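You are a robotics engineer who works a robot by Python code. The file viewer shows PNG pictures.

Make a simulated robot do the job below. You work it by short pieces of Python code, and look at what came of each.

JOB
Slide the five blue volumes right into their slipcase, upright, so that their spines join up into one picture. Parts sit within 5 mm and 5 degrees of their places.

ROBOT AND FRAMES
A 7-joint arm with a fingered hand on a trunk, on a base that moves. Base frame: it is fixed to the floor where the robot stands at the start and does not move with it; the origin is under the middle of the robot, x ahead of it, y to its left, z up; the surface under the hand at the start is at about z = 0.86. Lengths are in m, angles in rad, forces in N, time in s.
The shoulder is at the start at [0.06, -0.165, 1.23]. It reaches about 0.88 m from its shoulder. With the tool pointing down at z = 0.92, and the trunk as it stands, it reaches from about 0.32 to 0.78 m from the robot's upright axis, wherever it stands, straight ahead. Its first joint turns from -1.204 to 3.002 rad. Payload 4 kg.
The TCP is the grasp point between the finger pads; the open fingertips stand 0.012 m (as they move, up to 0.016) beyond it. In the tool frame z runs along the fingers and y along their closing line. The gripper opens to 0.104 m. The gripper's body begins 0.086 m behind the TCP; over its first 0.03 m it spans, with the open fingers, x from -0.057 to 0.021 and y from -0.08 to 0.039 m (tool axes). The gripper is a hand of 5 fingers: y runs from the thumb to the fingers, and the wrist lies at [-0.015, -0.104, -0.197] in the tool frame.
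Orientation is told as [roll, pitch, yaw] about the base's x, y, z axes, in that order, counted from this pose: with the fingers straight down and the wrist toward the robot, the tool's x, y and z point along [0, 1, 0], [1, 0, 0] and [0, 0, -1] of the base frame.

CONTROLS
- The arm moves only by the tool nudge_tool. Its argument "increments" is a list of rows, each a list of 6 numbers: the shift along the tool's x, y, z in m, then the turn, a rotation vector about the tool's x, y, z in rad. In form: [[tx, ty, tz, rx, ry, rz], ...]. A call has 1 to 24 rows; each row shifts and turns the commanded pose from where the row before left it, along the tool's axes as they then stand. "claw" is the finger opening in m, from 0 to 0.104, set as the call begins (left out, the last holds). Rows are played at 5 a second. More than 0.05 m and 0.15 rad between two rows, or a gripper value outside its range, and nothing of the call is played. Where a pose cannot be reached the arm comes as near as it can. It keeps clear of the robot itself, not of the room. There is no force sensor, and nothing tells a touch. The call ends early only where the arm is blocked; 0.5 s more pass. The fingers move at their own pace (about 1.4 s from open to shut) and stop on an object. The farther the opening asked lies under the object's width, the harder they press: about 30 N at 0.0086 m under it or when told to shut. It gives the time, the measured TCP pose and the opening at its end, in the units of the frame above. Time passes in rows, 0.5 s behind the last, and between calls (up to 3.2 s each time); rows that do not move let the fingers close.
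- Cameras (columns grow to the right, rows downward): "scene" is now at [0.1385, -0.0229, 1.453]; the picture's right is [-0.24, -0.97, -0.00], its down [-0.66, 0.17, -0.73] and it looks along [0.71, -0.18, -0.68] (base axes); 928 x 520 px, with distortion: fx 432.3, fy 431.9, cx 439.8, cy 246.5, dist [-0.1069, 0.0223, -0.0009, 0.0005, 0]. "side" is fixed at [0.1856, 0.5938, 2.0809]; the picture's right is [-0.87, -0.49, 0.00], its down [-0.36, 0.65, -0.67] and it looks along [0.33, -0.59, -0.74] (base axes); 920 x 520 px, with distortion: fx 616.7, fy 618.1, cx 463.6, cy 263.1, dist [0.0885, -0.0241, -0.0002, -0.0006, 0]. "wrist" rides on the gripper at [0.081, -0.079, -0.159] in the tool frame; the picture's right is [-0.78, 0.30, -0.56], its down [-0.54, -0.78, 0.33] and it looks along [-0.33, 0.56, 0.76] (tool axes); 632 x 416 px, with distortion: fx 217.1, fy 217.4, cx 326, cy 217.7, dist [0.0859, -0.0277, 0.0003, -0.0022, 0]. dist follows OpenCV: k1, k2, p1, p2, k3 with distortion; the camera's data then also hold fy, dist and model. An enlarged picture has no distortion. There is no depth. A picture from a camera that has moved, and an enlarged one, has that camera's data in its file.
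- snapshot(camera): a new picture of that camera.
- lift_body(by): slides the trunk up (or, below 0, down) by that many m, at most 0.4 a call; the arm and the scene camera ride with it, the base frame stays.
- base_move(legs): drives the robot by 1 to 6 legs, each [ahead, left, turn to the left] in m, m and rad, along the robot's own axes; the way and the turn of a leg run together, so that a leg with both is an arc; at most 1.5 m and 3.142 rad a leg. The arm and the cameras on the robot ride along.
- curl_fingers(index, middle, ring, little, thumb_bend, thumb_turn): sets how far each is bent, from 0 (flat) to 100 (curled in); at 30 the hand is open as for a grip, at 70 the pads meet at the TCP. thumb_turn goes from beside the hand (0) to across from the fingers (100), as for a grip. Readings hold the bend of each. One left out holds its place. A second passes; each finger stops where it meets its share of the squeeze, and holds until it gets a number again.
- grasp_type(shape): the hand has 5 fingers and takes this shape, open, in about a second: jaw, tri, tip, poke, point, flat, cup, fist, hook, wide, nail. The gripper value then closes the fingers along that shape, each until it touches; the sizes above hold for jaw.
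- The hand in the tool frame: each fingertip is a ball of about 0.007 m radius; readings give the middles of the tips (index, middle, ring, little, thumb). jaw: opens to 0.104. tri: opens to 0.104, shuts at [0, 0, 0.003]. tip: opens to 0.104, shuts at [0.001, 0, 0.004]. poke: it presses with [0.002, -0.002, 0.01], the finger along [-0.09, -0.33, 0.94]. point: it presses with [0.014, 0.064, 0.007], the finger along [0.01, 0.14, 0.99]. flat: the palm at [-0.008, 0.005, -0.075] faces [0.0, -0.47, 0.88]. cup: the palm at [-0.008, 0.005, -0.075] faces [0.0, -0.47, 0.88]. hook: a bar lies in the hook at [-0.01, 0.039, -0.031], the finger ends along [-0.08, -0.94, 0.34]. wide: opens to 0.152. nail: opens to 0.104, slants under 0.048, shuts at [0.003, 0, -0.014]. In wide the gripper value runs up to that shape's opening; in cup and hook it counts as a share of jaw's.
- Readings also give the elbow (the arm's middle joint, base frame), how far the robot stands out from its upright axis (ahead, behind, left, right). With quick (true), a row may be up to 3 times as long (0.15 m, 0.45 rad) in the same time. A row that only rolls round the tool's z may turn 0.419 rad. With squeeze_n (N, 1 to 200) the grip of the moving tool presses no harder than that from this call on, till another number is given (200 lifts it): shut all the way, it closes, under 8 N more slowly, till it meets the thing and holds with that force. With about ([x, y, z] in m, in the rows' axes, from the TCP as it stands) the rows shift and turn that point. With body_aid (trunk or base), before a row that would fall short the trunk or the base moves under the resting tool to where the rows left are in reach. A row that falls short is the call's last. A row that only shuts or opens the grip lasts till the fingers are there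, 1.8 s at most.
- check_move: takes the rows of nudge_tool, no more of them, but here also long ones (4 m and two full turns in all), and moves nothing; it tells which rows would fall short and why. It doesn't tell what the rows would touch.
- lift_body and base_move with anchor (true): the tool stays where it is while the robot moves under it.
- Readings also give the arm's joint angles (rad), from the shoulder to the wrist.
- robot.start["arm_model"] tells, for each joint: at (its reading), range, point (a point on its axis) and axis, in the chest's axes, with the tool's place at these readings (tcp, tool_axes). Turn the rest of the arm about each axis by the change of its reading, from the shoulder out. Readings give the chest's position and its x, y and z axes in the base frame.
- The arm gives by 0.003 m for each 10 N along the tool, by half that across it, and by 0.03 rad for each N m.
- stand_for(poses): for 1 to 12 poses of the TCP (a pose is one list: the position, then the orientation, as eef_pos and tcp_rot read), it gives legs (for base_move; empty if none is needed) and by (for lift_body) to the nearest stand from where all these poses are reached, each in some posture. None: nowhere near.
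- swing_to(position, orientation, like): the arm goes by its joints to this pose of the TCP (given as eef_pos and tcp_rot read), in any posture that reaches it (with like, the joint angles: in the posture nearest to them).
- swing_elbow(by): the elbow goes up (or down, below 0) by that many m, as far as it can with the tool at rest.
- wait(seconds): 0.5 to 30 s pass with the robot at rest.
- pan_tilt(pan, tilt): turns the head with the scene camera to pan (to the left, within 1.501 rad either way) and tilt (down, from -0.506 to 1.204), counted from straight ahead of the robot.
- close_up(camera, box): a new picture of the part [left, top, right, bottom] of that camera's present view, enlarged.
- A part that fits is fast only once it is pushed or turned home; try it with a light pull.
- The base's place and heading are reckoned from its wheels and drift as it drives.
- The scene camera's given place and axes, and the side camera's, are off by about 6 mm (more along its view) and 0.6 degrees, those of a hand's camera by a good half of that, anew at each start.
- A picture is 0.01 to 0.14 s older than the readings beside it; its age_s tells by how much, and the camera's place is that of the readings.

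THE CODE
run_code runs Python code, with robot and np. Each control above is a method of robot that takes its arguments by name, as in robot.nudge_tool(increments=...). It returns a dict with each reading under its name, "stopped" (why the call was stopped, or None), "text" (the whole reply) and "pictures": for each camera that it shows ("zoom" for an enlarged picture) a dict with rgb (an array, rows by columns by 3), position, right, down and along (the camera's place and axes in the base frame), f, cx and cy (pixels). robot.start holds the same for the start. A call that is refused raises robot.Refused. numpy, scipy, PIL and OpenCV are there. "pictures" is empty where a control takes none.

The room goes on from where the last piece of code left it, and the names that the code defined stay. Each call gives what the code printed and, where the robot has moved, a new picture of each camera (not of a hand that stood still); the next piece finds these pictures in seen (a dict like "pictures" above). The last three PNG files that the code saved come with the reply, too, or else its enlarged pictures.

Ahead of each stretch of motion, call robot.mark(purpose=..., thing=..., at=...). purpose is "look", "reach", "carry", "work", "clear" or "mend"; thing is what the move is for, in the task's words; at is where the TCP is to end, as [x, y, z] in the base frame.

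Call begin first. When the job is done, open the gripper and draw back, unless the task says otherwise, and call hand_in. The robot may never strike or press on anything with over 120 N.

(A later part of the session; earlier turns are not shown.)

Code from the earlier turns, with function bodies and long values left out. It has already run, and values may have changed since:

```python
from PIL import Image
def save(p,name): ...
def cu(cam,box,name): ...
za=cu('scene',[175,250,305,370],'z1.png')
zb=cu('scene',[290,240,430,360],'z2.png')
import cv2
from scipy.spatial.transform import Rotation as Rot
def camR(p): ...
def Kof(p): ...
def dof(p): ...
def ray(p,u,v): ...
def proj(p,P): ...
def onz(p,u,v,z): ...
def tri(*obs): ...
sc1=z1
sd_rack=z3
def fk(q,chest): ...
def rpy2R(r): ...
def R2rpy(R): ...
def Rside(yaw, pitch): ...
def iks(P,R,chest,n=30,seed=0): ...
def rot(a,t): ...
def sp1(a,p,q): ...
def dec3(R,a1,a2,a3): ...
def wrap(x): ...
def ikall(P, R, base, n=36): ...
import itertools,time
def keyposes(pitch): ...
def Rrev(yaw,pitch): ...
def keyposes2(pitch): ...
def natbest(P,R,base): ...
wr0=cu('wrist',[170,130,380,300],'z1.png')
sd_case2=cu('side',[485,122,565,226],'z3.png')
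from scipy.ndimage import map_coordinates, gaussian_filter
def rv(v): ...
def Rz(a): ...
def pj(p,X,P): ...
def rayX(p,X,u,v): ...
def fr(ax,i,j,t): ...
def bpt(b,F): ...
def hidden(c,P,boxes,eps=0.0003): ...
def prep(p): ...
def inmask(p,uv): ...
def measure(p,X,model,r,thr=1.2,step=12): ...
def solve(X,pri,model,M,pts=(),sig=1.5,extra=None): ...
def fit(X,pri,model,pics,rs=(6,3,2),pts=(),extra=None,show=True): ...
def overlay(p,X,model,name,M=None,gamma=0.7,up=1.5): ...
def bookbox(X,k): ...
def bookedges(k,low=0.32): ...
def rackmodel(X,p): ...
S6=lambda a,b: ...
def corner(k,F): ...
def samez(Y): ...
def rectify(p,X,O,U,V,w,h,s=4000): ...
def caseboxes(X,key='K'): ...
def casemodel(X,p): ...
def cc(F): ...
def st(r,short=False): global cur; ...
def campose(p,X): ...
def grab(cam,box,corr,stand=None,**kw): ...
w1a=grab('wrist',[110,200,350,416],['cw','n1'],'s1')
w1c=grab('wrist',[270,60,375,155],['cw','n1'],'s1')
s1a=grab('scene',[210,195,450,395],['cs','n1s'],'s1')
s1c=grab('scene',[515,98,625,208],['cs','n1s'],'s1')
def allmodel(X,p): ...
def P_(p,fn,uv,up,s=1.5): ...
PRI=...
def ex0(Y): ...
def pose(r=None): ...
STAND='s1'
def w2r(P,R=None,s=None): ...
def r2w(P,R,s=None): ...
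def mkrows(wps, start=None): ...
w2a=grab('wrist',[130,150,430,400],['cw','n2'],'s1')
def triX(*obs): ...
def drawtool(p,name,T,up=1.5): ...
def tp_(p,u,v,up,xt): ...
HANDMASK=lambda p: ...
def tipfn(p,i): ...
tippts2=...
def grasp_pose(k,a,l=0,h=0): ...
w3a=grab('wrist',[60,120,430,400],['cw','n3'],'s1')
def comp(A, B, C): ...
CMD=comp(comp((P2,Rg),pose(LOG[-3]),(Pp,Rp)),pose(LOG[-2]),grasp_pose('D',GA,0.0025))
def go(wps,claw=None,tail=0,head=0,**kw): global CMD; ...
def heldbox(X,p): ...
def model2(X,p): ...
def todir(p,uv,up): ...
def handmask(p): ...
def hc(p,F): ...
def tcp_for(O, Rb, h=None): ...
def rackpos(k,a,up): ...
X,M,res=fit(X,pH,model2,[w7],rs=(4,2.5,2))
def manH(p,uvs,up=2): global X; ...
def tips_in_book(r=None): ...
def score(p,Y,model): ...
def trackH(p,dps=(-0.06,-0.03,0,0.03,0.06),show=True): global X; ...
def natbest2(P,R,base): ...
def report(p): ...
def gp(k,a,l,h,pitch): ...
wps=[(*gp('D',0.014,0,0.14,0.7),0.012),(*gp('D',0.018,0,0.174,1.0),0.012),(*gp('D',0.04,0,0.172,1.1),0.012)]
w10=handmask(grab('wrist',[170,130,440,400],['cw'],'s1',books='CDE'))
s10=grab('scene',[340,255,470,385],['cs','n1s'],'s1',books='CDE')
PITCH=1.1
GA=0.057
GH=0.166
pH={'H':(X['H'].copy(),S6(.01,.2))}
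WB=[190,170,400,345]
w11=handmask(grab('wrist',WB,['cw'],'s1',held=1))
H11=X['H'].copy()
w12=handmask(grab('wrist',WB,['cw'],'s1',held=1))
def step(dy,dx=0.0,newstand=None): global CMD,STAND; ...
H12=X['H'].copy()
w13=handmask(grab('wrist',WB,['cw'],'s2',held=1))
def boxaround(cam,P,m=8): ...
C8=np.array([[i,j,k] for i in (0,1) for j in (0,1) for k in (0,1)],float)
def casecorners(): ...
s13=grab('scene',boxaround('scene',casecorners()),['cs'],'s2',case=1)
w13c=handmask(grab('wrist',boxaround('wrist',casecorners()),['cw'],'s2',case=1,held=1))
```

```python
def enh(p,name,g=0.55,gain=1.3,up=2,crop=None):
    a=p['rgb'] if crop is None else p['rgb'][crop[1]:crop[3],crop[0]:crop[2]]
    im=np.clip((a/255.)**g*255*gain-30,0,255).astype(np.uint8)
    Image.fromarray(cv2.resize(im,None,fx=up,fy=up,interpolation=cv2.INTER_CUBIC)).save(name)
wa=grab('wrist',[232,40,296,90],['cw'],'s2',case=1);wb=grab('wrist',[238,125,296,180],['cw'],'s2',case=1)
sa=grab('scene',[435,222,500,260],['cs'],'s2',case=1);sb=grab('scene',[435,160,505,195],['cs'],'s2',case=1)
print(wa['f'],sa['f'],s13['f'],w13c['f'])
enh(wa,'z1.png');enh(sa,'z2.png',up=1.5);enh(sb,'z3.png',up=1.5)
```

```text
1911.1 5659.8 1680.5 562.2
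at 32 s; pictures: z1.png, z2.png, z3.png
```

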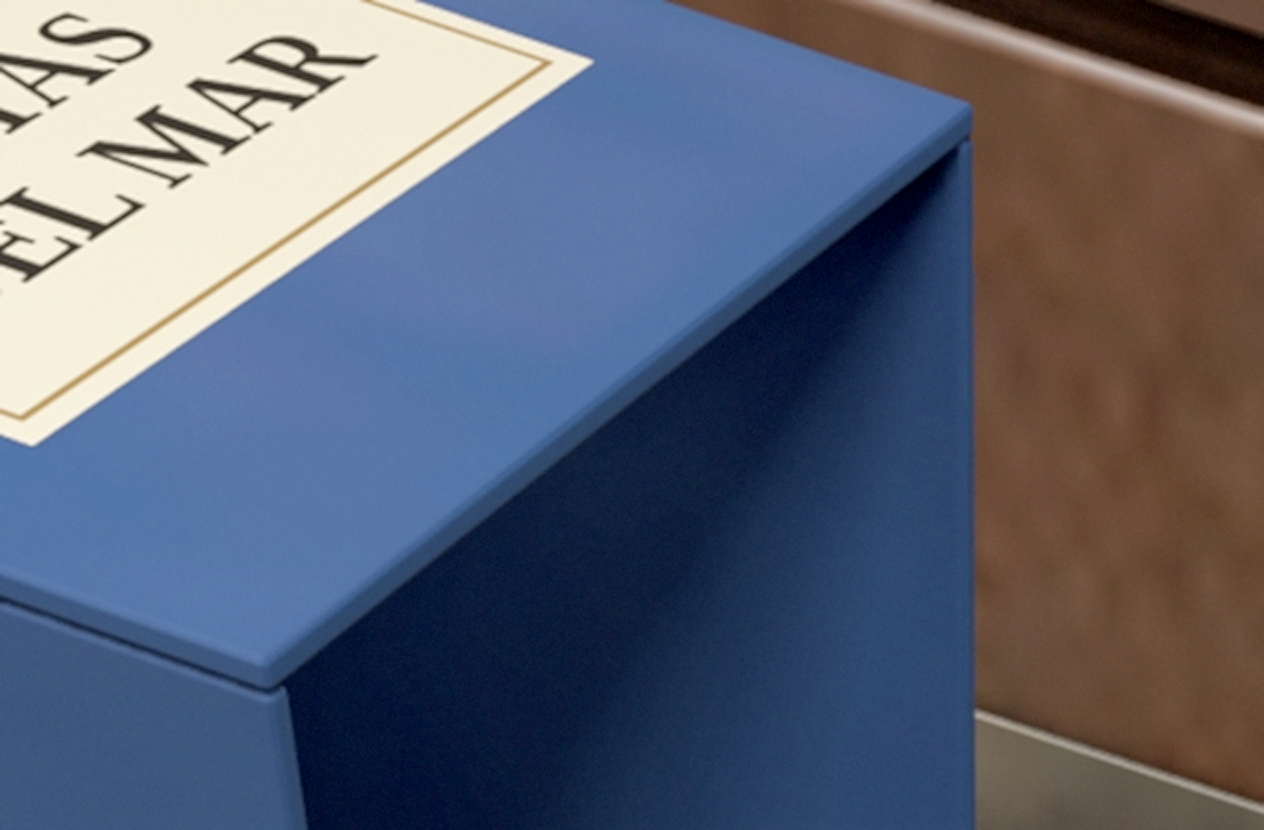

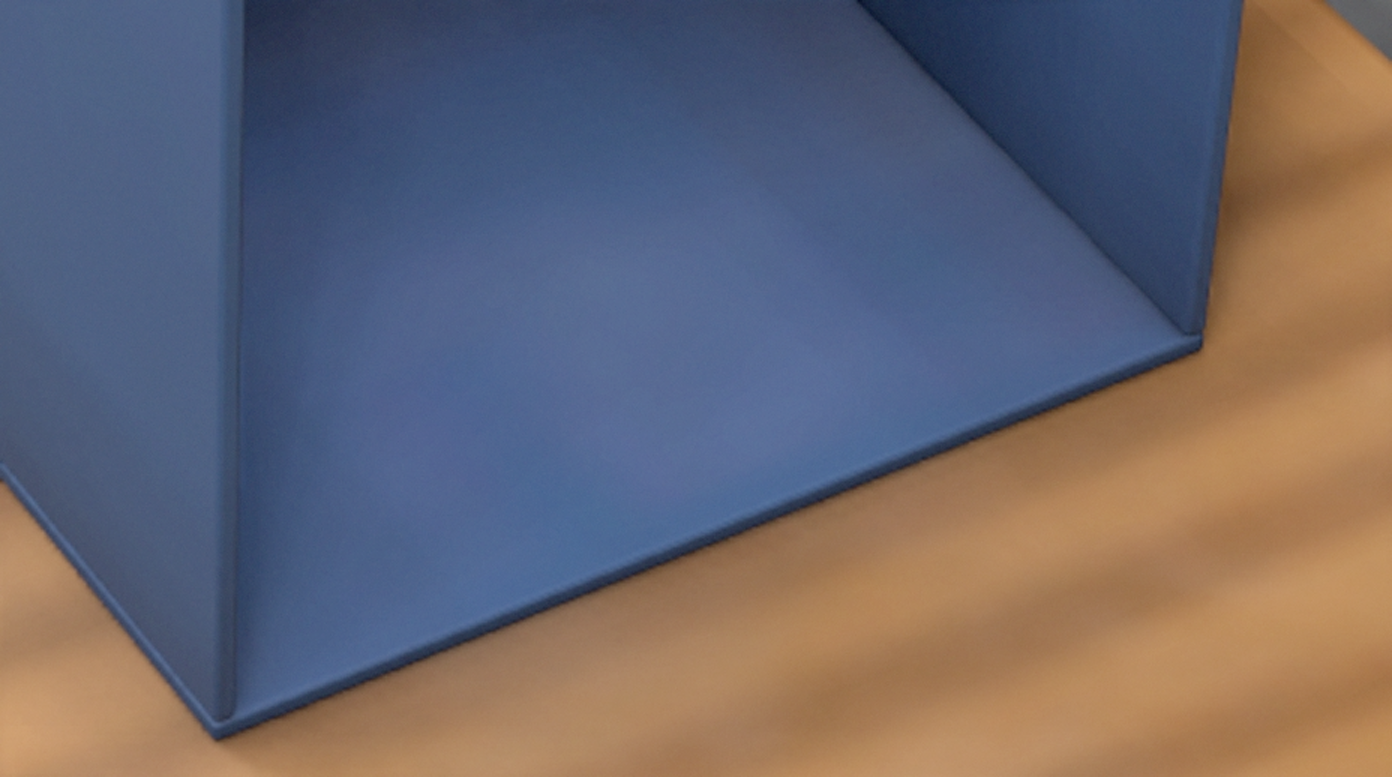

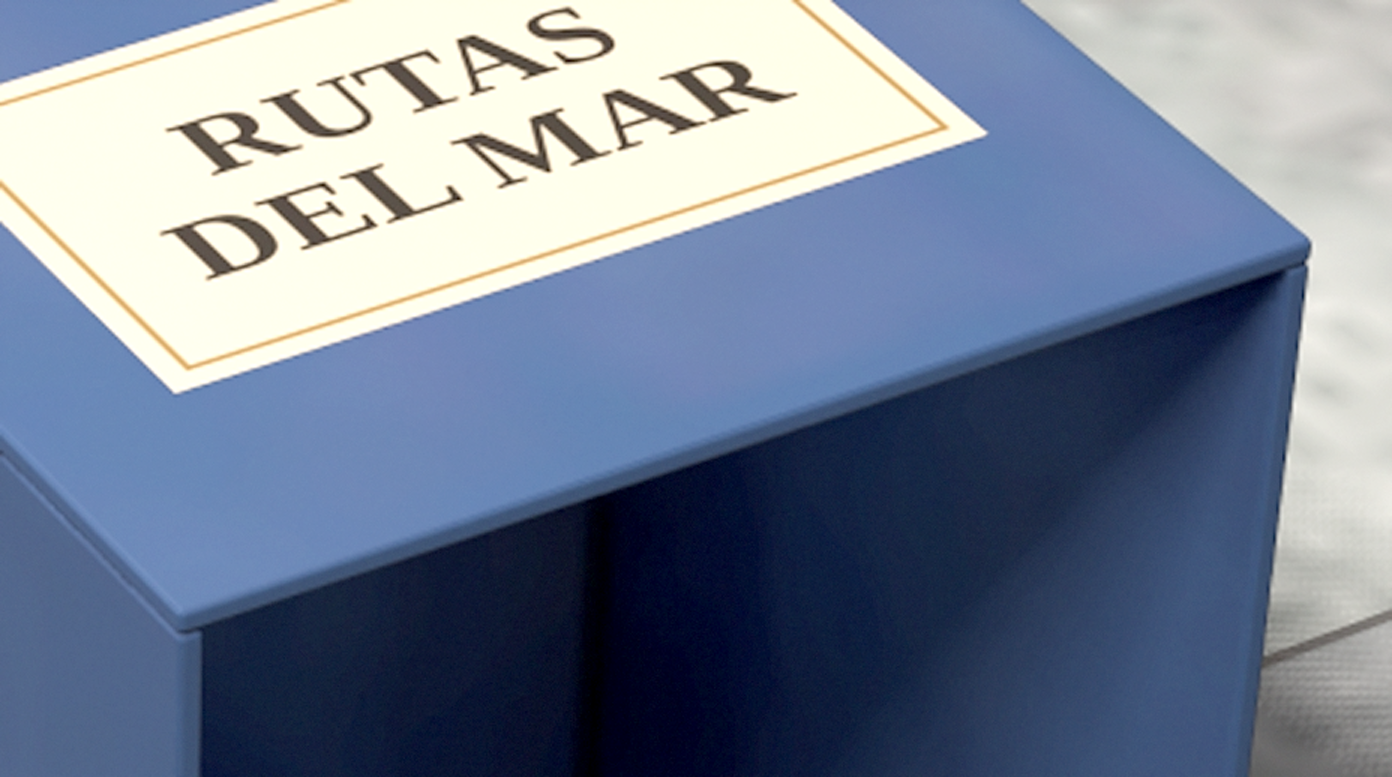

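```python
A_=np.array
def bookparts(X,k,R,o):
    D,T,H=X['dim'];tc,it,ifo=X['bk']
    return {k:(R,o,A_([0,T/2-tc,0]),A_([D,T/2,H]),.0007),k+'r':(R,o,A_([0,-T/2,0]),A_([D,-T/2+tc,H]),.0007),
            k+'s':(R,o,A_([0,-T/2,0]),A_([.003,T/2,H]),.0007),k+'p':(R,o,A_([.003,-T/2+tc,it]),A_([D-ifo,T/2-tc,H-it]),.0003)}
def bookE(k,low=0.03,lowf=0.03):
    E=[]
    for kk,out in ((k,1),(k+'r',0)):
        E+=[(kk,(0,0,1),(.06,.95),'s'),(kk,(0,1,1),(.06,.95),'s'),(kk,(2,1,out),(lowf,.97),'s')]
        if lowf<0.1: E+=[(kk,(0,out,0),(.03,.97),'s')]
    E+=[(k+'s',(2,0,0),(low,.97),'s'),(k+'s',(2,0,1),(low,.97),'s'),(k+'s',(1,0,0),(.15,.85),'s'),(k+'p',(1,1,1),(.1,.9),'s'),(k+'p',(0,0,1),(.05,.95),'L'),(k+'p',(0,1,1),(.05,.95),'R')]
    return E
def caseparts(X):
    B=caseboxes(X);R,o=B['wl'][:2];D,W,H,t=X['cdim'];l=X['lab']
    P={'wl':(R,o,A_([0,W/2-t,t]),A_([D,W/2,H-t]),.00075),'wr':(R,o,A_([0,-W/2,t]),A_([D,-W/2+t,H-t]),.00075),'wb':(R,o,A_([D-t,-W/2+t,t]),A_([D,W/2-t,H-t]),0),
       'wt':B['wt']+(.00075,),'wf':B['wf']+(.00075,),'_lab':(R,o,A_([l[0],l[1],H]),A_([l[2],l[3],H+.0001]),0),'_in':B['_in']+(0,)}
    return P
CE=[('wt',e,(.04,.96),'s') for e in [(1,0,0),(1,1,1),(0,0,1),(0,1,1)]]+[('wl',e,(.04,.96),'s') for e in [(2,0,0),(2,1,1),(2,0,1)]]+[('wr',e,(.04,.96),'s') for e in [(2,0,0),(2,0,1)]]+\
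   [('wf',e,(.04,.96),'s') for e in [(1,0,0),(0,1,0)]]+[('_lab',e,(.05,.95),'c') for e in [(0,0,1),(0,1,1),(1,0,1),(1,1,1)]]+[('_in',(0,0,0),(.05,.95),'c')]
def model3(X,p):
    B={};E=[]
    for k in p.get('books',''):
        b=bookbox(X,k);B.update(bookparts(X,k,b[0],b[1]));E+=bookE(k,lowf=p.get('lowf',0.32))
    for k in p.get('occ',''):
        b=bookbox(X,k);B.update(bookparts(X,k,b[0],b[1]))
    if p.get('held'):
        b=heldbox(X,p);B.update(bookparts(X,'H',b[0],b[1]));E+=bookE('H')
    if p.get('case'): B.update(caseparts(X));E+=CE
    return B,E
def samples(p,X,model,step=10):
    B,edges=model(X,p);R,c=campose(p,X);occ=[b for k,b in B.items() if not k.startswith('_')]
    for key,(ax,i,j),(t0,t1),ty in edges:
        b=B[key];e,zz=pj(p,X,bpt(b,fr(ax,i,j,np.array([t0,t1]))))
        if zz.min()<0.02: continue
        L=np.linalg.norm(e[1]-e[0]);n=int(np.clip(L/step,3,80));t=t0+(t1-t0)*(np.arange(n)+.5)/n
        F=fr(ax,i,j,t);P=bpt(b,F);o=[k for k in range(3) if k!=ax]
        na=b[0][:,o[0]]*(2*i-1);nb=b[0][:,o[1]]*(2*j-1);v=c-P[n//2];Q=P
        if ty=='s':
            if (v@na)*(v@nb)>0: continue
            nn=np.cross(b[0][:,ax],v);nn/=np.linalg.norm(nn);nn*=np.sign(nn@(na+nb));Q=P+b[4]*(nn-na-nb)
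        elif ty in 'LR':
            if v@na>-0.01: continue
        uv,_=pj(p,X,Q);ok=~hidden(c,Q+(c-Q)*0.002,[x for x in occ if x is not b],eps=0.0001 if ty!='s' else -0.0)&inmask(p,uv)
        if ok.sum()<2: continue
        d=(e[1]-e[0])/L;nn=np.array([-d[1],d[0]])
        inside=pj(p,X,P[n//2]-0.001*(na+nb))[0][0]-pj(p,X,P[n//2])[0][0]
        pol=0
        if ty=='s': pol=np.sign(inside@nn)*(-1 if key.endswith('p') else 1)
        if key=='_lab': pol=-np.sign((pj(p,X,P[n//2]-0.001*na)[0][0]-pj(p,X,P[n//2])[0][0])@nn)
        if key.endswith('p') and ty=='s': pol=0
        if key.endswith('s'): pol=0
        yield key,(ax,i,j),F[ok],uv[ok],(uv-pj(p,X,P)[0])[ok],d,nn,pol
def measure(p,X,model,r,thr=1.0):
    g=prep(p);out=[]
    for key,ed,F,uv,sh,d,nn,pol in samples(p,X,model):
        s=np.arange(-r-1,r+1.01,0.5);a=np.arange(-4,4.1,1)
        G=uv[:,None,None,:]+s[None,:,None,None]*nn+a[None,None,:,None]*d
        V=np.stack([map_coordinates(g[...,k],[G[...,1],G[...,0]],order=1,mode='nearest').mean(2) for k in range(3)],-1)
        dV=V[:,2:]-V[:,:-2];D=np.linalg.norm(dV,axis=2);ss=s[1:-1]
        if pol: D=np.where((dV[...,2]-dV[...,0])*pol<-0.45*D,0.15*D,D)
        Dw=np.sqrt(D)*np.exp(-0.5*(ss/(r*1.0))**2)
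        lm=(D[:,1:-1]>=D[:,:-2])&(D[:,1:-1]>=D[:,2:]);k=(Dw[:,1:-1]*lm).argmax(1)+1;ii=np.arange(len(k))
        y0,y1,y2=D[ii,k-1],D[ii,k],D[ii,k+1];good=(y1>thr)&(y1>=y0)&(y1>=y2)
        off=ss[k]+0.5*np.clip(0.5*(y0-y2)/(y0-2*y1+y2-1e-9),-1,1)
        if good.sum()>=2: out.append((p,key,F[good],(uv-sh+off[:,None]*nn)[good],nn,ed))
    return out
def overlay(p,X,model,name,gamma=0.65,up=1.5):
    im=((p['rgb']/255.)**gamma*255).astype(np.uint8);im=cv2.resize(im,None,fx=up,fy=up,interpolation=cv2.INTER_CUBIC)
    for key,ed,F,uv,sh,d,nn,pol in samples(p,X,model):
        for a in (uv+0.5)*up-0.5: cv2.circle(im,(int(a[0]*16),int(a[1]*16)),14,(255,0,255),-1,cv2.LINE_AA,4)
    if name: Image.fromarray(im).save(name)
    return im
def resid(M,res):
    for m,r in zip(M,res): print(m[0].get('nm',''),m[1],m[5],len(r),np.median(r).round(2))
X['bk']=A_([.0025,.002,.003]);X['cdim']=A_([.130,.1372,.1925,.0025])
# start values for the new stand and the label
pts=[P_(s13,cc(F),uv,1.5) for F,uv in [((1,1,0),(448,563)),((0,1,0),(604,751)),((0,0,0),(895,637)),((0,0,1),(943,232)),((0,1,1),(609,343)),((1,1,1),(430,164)),((1,0,1),(746,71))]]
pts+=[P_(w13c,cc(F),uv,2) for F,uv in [((1,1,0),(507,688)),((0,1,0),(777,789)),((0,0,0),(915,608)),((0,0,1),(914,157)),((0,1,1),(709,320)),((1,1,1),(305,181)),((1,0,1),(584,45))]]
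X['n13']=np.zeros(6);X['n13s']=np.zeros(6)
for p in (w13c,wa,wb): p['corr']=['cw','n13']
for p in (s13,sa,sb): p['corr']=['cs','n13s']
w13c['held']=0
p2={'s2':(X['s1'].copy(),A_([.01,.01,.01])),'n13':(np.zeros(6),S6(.0005,.002)),'n13s':(np.zeros(6),S6(.0005,.002))}
X,_,_=solve(X,p2,model3,[],pts);print(X['s2'])
Rk=Rz(X['K'][3]);L=[]
for u,v in [(456,193),(638,258),(803,145),(647,90)]:
    o,d=rayX(w13c,X,u/2,v/2);L.append(Rk.T@(o+d*(X['K'][2]+X['cdim'][2]-o[2])/d[2]-X['K'][:3]))
L=A_(L);print(L);X['lab']=A_([L[1:3,0].mean(),L[2:,1].mean(),L[[0,3],0].mean(),L[:2,1].mean()])
X['D1']=X['D'].copy();X['D']=X['D0'].copy()
for p in [sc1,sd_rack,wr0,za,zb,w1a,s1a,w2a]: p['books']='ABCDE'
for p in [sd_case2,s1c,w1c]: p['case']=1
handmask(w3a);w3a['books']='CDE';w3a['masks']+=[[(385,235),(430,235),(430,290),(385,290)]]
PRI.update(p2);PRI['n3']=(np.zeros(6),S6(.0005,.002));PRI['bk']=(X['bk'].copy(),.002);PRI['lab']=(X['lab'].copy(),.003);PRI['cdim']=(X['cdim'].copy(),A_([.02,.02,.02,.001]))
PICS0=[sc1,sd_rack,wr0,za,zb,sd_case2,w1a,s1a,s1c,w2a,w3a,w1c,s13,w13c,wa,wb,sa,sb]
t0=time.time()
X,M,res=fit(X,PRI,model3,PICS0,rs=(4,2.5,2),pts=tippts2,extra=ex0);print(time.time()-t0)
overlay(wa,X,model3,'z1.png',up=2);overlay(w3a,X,model3,'z2.png',up=2);overlay(sa,X,model3,'z3.png')
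```

```text
[-0.0047  0.0005  0.0009]
[[ 0.0943  0.0497  0.1925]
 [ 0.0331  0.051   0.1925]
 [ 0.0326 -0.0489  0.1925]
 [ 0.0935 -0.0511  0.1925]]
n 3777 median px 0.18
  dim [0.1233 0.0259 0.1844] +- [0.0004 0.0001 0.0005]
  cs [-0.0038 -0.0016  0.0016 -0.0051 -0.0053  0.0024] +- [0.001  0.0007 0.0013 0.0009 0.0017 0.0016]
  cd [-0.001   0.0005  0.003   0.0034  0.009   0.0047] +- [0.002  0.0014 0.0024 0.0009 0.0017 0.0019]
  cw [ 0.0009  0.0002  0.0033 -0.0007 -0.0053  0.0004] +- [0.0004 0.0004 0.0011 0.0011 0.0016 0.0019]
  s1 [-0.      0.0032  0.0025] +- [0.0006 0.0009 0.0016]
  n0 [ 0.0002  0.0002  0.      0.0003 -0.0007  0.001 ] +- [0.0004 0.0004 0.0005 0.0014 0.0014 0.0017]
  n1 [-0.0003 -0.0003 -0.0003 -0.001   0.0013  0.0003] +- [0.0004 0.0004 0.0003 0.0012 0.0012 0.0013]
  n1s [-0.     -0.     -0.0003  0.0003 -0.     -0.0001] +- [0.0005 0.0004 0.0004 0.0008 0.001  0.0011]
  K [ 0.6496 -0.6525  0.8598 -0.0815 -0.0001 -0.    ] +- [0.0016 0.0019 0.0014 0.0026 0.0003 0.0003]
  cdim [0.1296 0.1371 0.1924 0.0027] +- [0.0003 0.0003 0.0004 0.0001]
  A [ 0.5773  0.1988  0.8723 -0.0592  0.     -0.0001] +- [0.001  0.0007 0.0012 0.0027 0.0005 0.0005]
  B [ 0.5735  0.1351  0.8723 -0.0589  0.0002  0.    ] +- [0.0009 0.0007 0.0012 0.0024 0.0004 0.0005]
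  C [ 0.5698  0.0714  0.8723 -0.0589 -0.      0.    ] +- [0.0008 0.0007 0.0012 0.0024 0.0004 0.0005]
  D [ 0.5658  0.0077  0.8723 -0.0584 -0.0002 -0.    ] +- [0.0008 0.0007 0.0012 0.0024 0.0004 0.0005]
  E [ 0.562  -0.0559  0.8723 -0.0587  0.      0.    ] +- [0.0008 0.0008 0.0012 0.0028 0.0005 0.0005]
  n2 [-0.0003 -0.      0.0007 -0.0009  0.0002 -0.0007] +- [0.0004 0.0003 0.0003 0.0014 0.0015 0.0016]
  s2 [-0.0028 -0.0029  0.0033] +- [0.0013 0.0015 0.0021]
  n13 [ 0.0001  0.     -0.0003  0.0001 -0.0017 -0.0008] +- [0.0005 0.0004 0.0004 0.0012 0.0014 0.0015]
  n13s [0.0001 0.0001 0.0004 0.0003 0.001  0.0004] +- [0.0005 0.0004 0.0004 0.0008 0.0011 0.0011]
  n3 [ 0.0005  0.0003 -0.0001  0.0022 -0.0007  0.0006] +- [0.0004 0.0003 0.0004 0.0014 0.0016 0.0015]
  bk [0.0025 0.0027 0.002 ] +- [0.0001 0.0002 0.0004]
  lab [ 0.0334 -0.0501  0.0934  0.0496] +- [0.0001 0.0002 0.0002 0.0001]
121.39058780670166
at 32 s; pictures: z1.png, z2.png, z3.png
```

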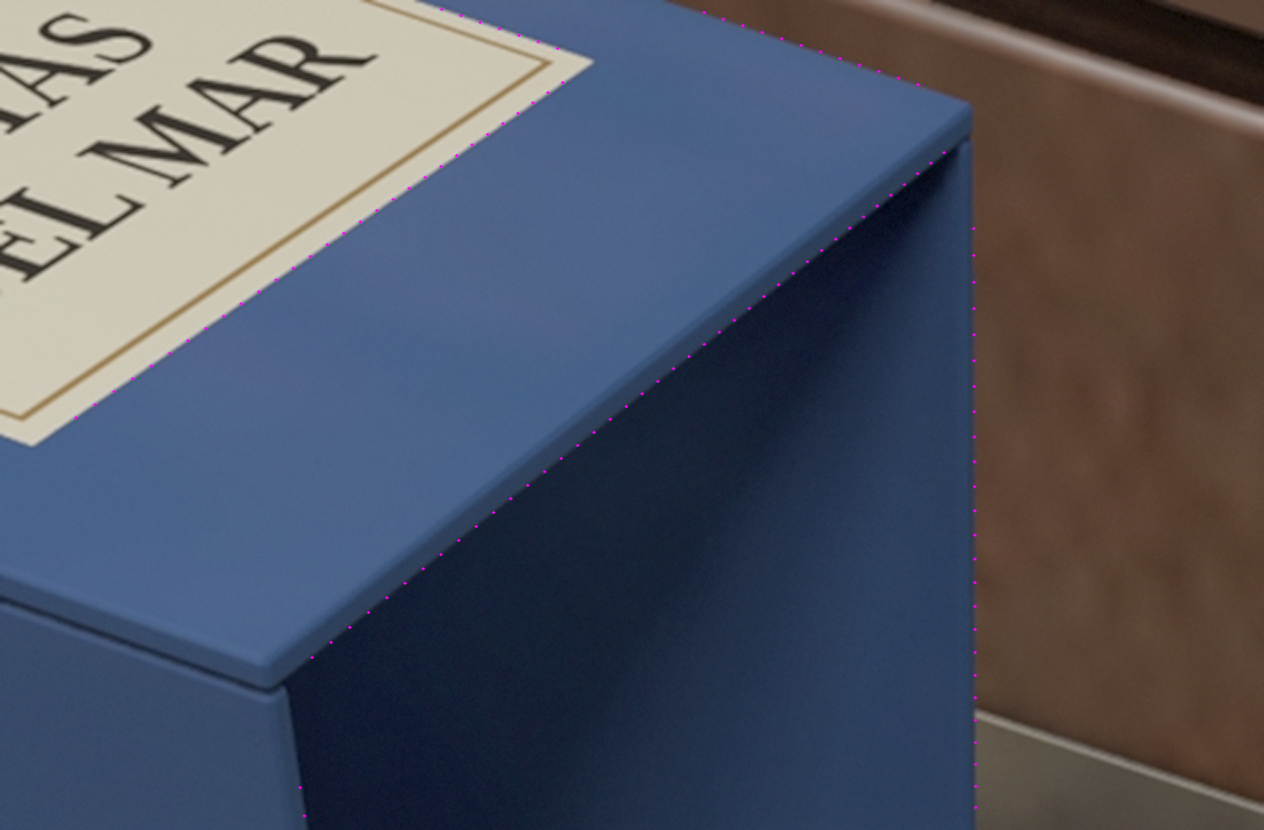

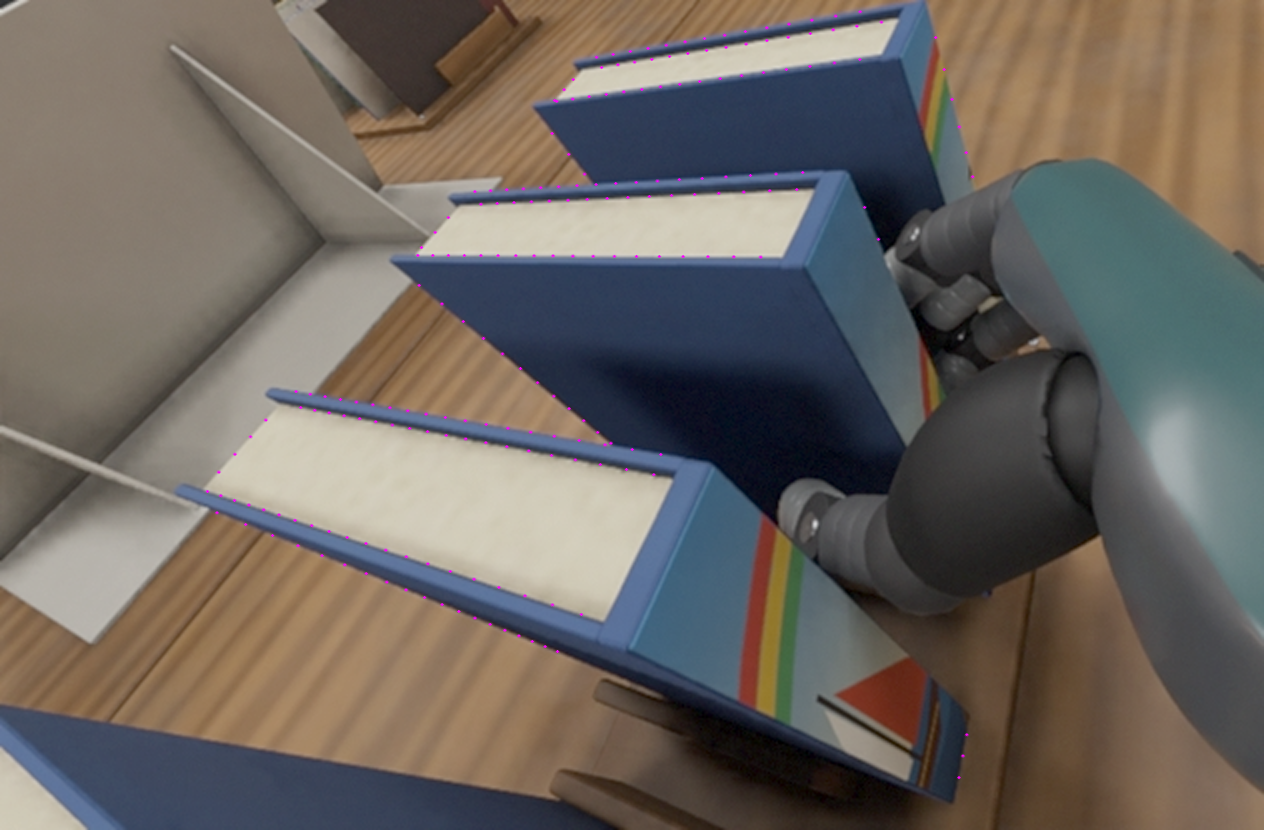

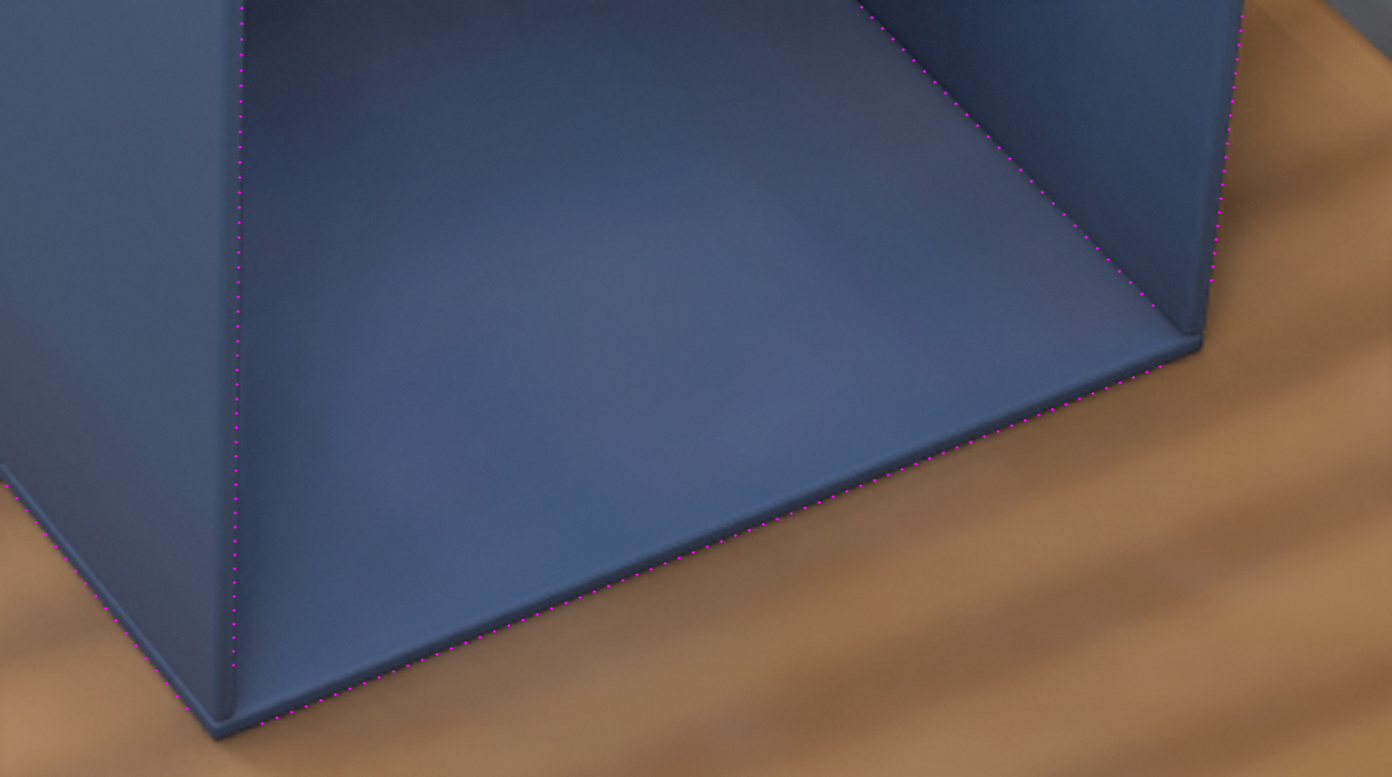

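```python
wz=grab('wrist',[232,205,290,250],['cw'],'s2',held=1)
enh(wz,'z1.png',g=0.7,gain=1.15)
sz=grab('scene',[140,280,200,375],['cs'],'s2',books='E')
enh(sz,'z2.png',g=0.7,gain=1.15,up=1.5)
enh(zb,'z3.png',g=0.7,gain=1.15,up=4,crop=(320,0,660,150))
```

```text
at 32 s; pictures: z1.png, z2.png, z3.png
```

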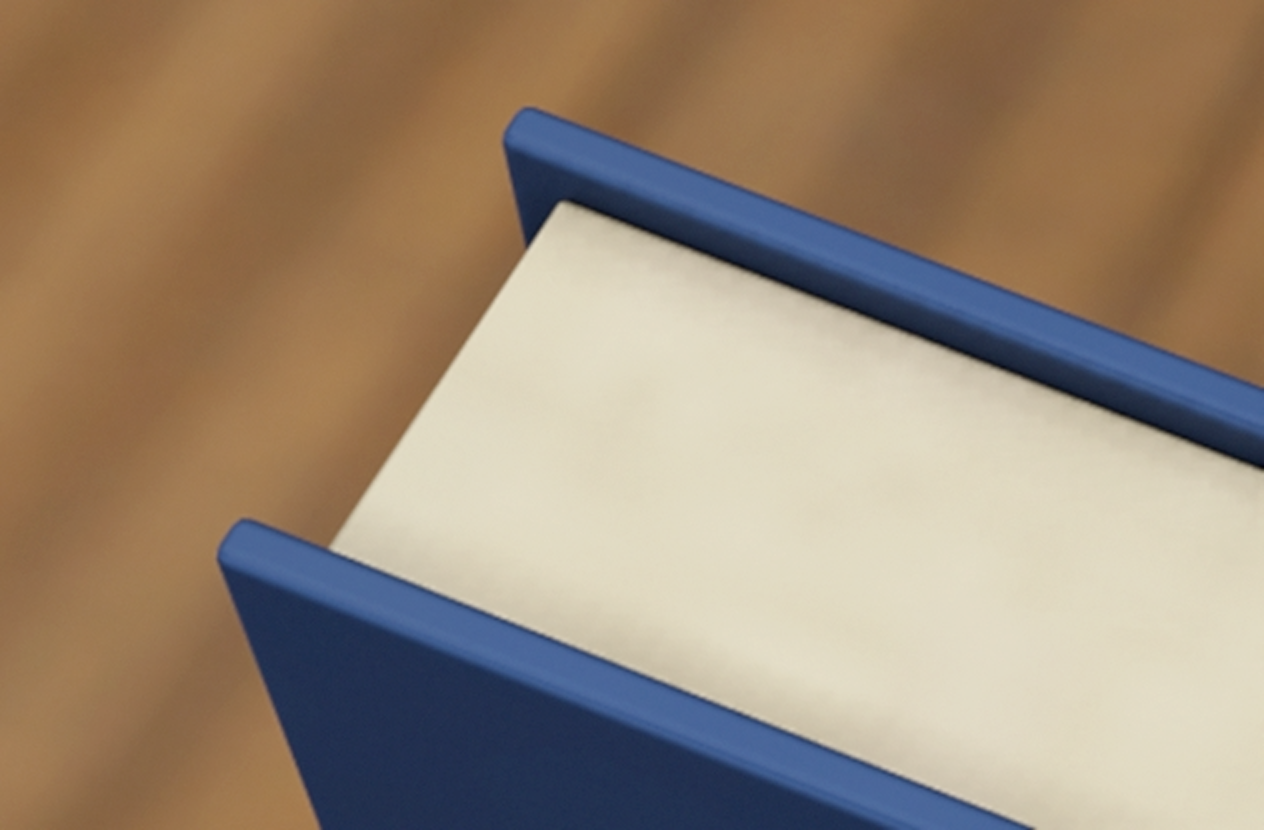

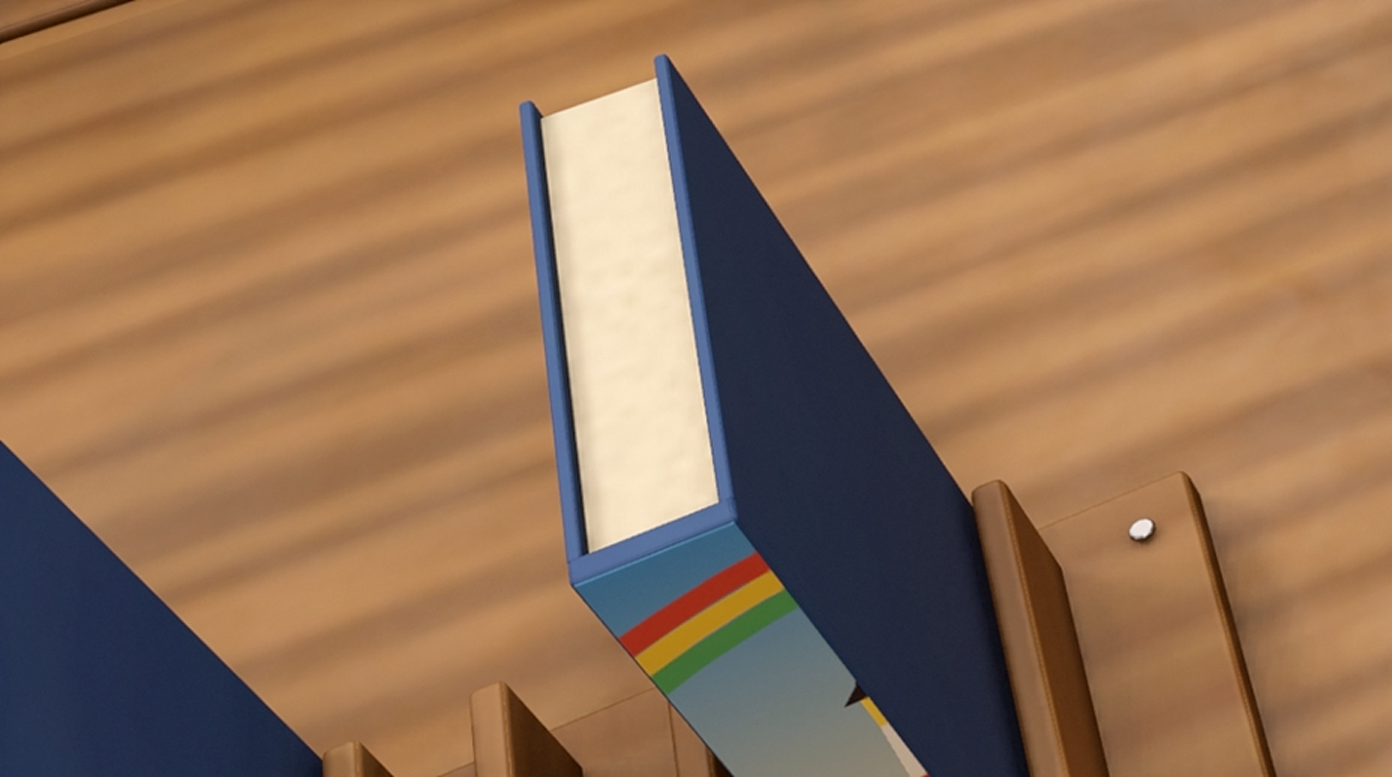

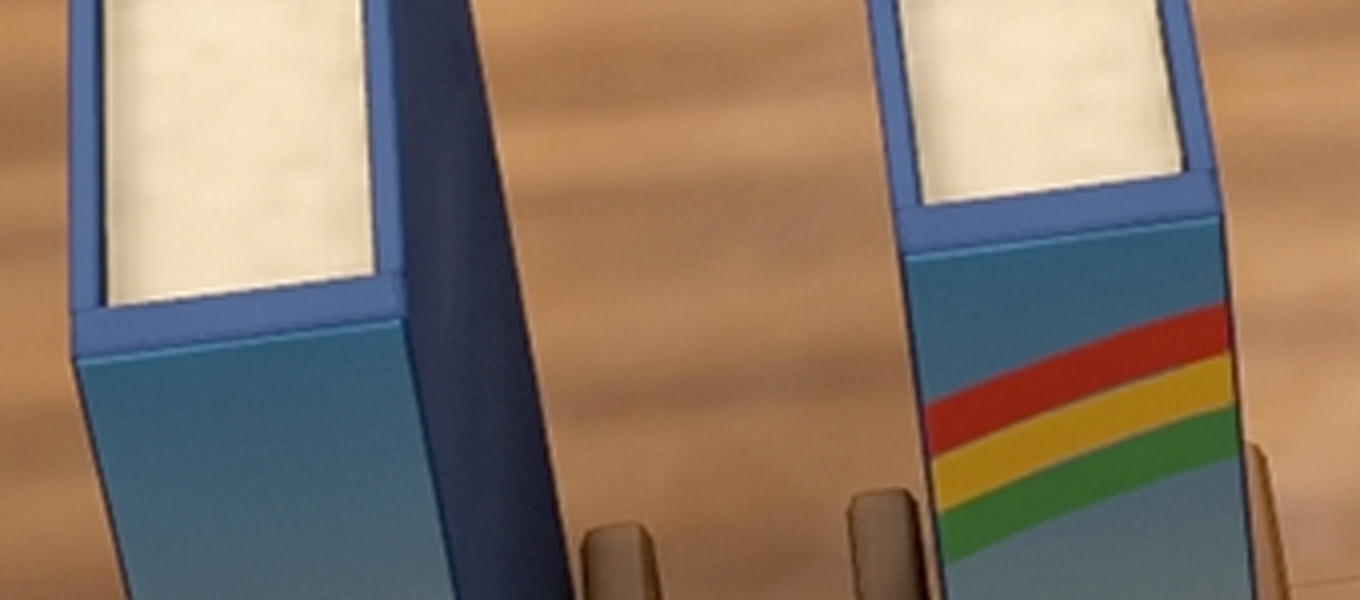

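```python
model2=model3
def multi(Y,key,pri,pics,deltas,rs=(6,4,2.5,2)):
    best=[]
    for d in deltas:
        Z=dict(Y);Z[key]=Y[key]+d
        try: Z,M,res=fit(Z,pri,model3,pics,rs=rs,show=False)
        except Exception as e: continue
        best.append((sum(score(p,Z,model3) for p in pics),Z))
    s,Z=max(best,key=lambda b:b[0]);print('  scores',[round(b[0]) for b in best]);return Z
def trackH(p,show=True):
    global X
    D=[np.zeros(6)]+[np.eye(6)[i]*s*v for i,v in ((3,.025),(4,.025),(5,.035)) for s in (-1,1)]
    X=multi(X,'H',{'H':(X['H'].copy(),S6(.003,.04))},[p],D,rs=(9,5,3,2))
    X,M,res=fit(X,pH,model3,[p],rs=(2,),show=show)
X['H']=H12.copy();trackH(w13);report(w13);overlay(w13,X,model3,'z1.png',up=2)
CMD=pose()
def slotpos(n,depth,gap=0.0,up=0.0):
    # spine-bottom middle of a book in slot n (0 = left) whose fore-edge is `depth` inside the mouth
    K=X['K'];D,W,H,t=X['cdim'];T=X['dim'][1]
    return K[:3]+Rz(K[3])@[depth-X['dim'][0],W/2-t-T/2-n*T-gap,t+up],Rz(K[3])
wps=[(*tcp_for(*slotpos(0,-0.04,-0.02,0.008)),0.035),(*tcp_for(*slotpos(0,-0.012,0.0012,0.0015)),0.012)]
print(wps[-1][0]);go(wps,tail=1)
print(cur['fingertips'])
```

```text
scores [65, 65, 63, 50, 50, 44, 98]
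n 103 median px 0.09
  H [ 0.0574 -0.0043  0.1657  0.0035 -0.0002 -0.0336] +- [0.0005 0.0004 0.0009 0.0018 0.004  0.0029]
bottom [[0.4161, -0.3619, 0.8902], [0.418, -0.336, 0.8903], [0.539, -0.3712, 0.8901], [0.5409, -0.3453, 0.8902]] rpy [ 0.0055  0.0007 -0.0755]
[ 0.5767 -0.598   1.0298]
t 34.4 stopped None pos [0.5764, -0.5973, 1.0296] rot [0.468, -0.007, -1.621] gap 0.0132
   q [0.522, 0.347, 0.182, 1.531, -0.339, -1.539, 1.414] elbow [0.1972, -0.4167, 1.0537] base [-0.0414, -0.1334, 0.001] chest z 1.3196
   err mm [-0.3  0.7 -0.2] rad [-0.0033  0.0027  0.001 ] rows 11
[[0.0078, 0.0132, 0.0047], [-0.0108, 0.0142, 0.0037], [-0.0283, 0.0135, -0.0006], [-0.0426, 0.0137, -0.0127], [-0.0012, -0.0211, 0.0031]]
at 34 s; pictures: scene, wrist, side, z1.png
```

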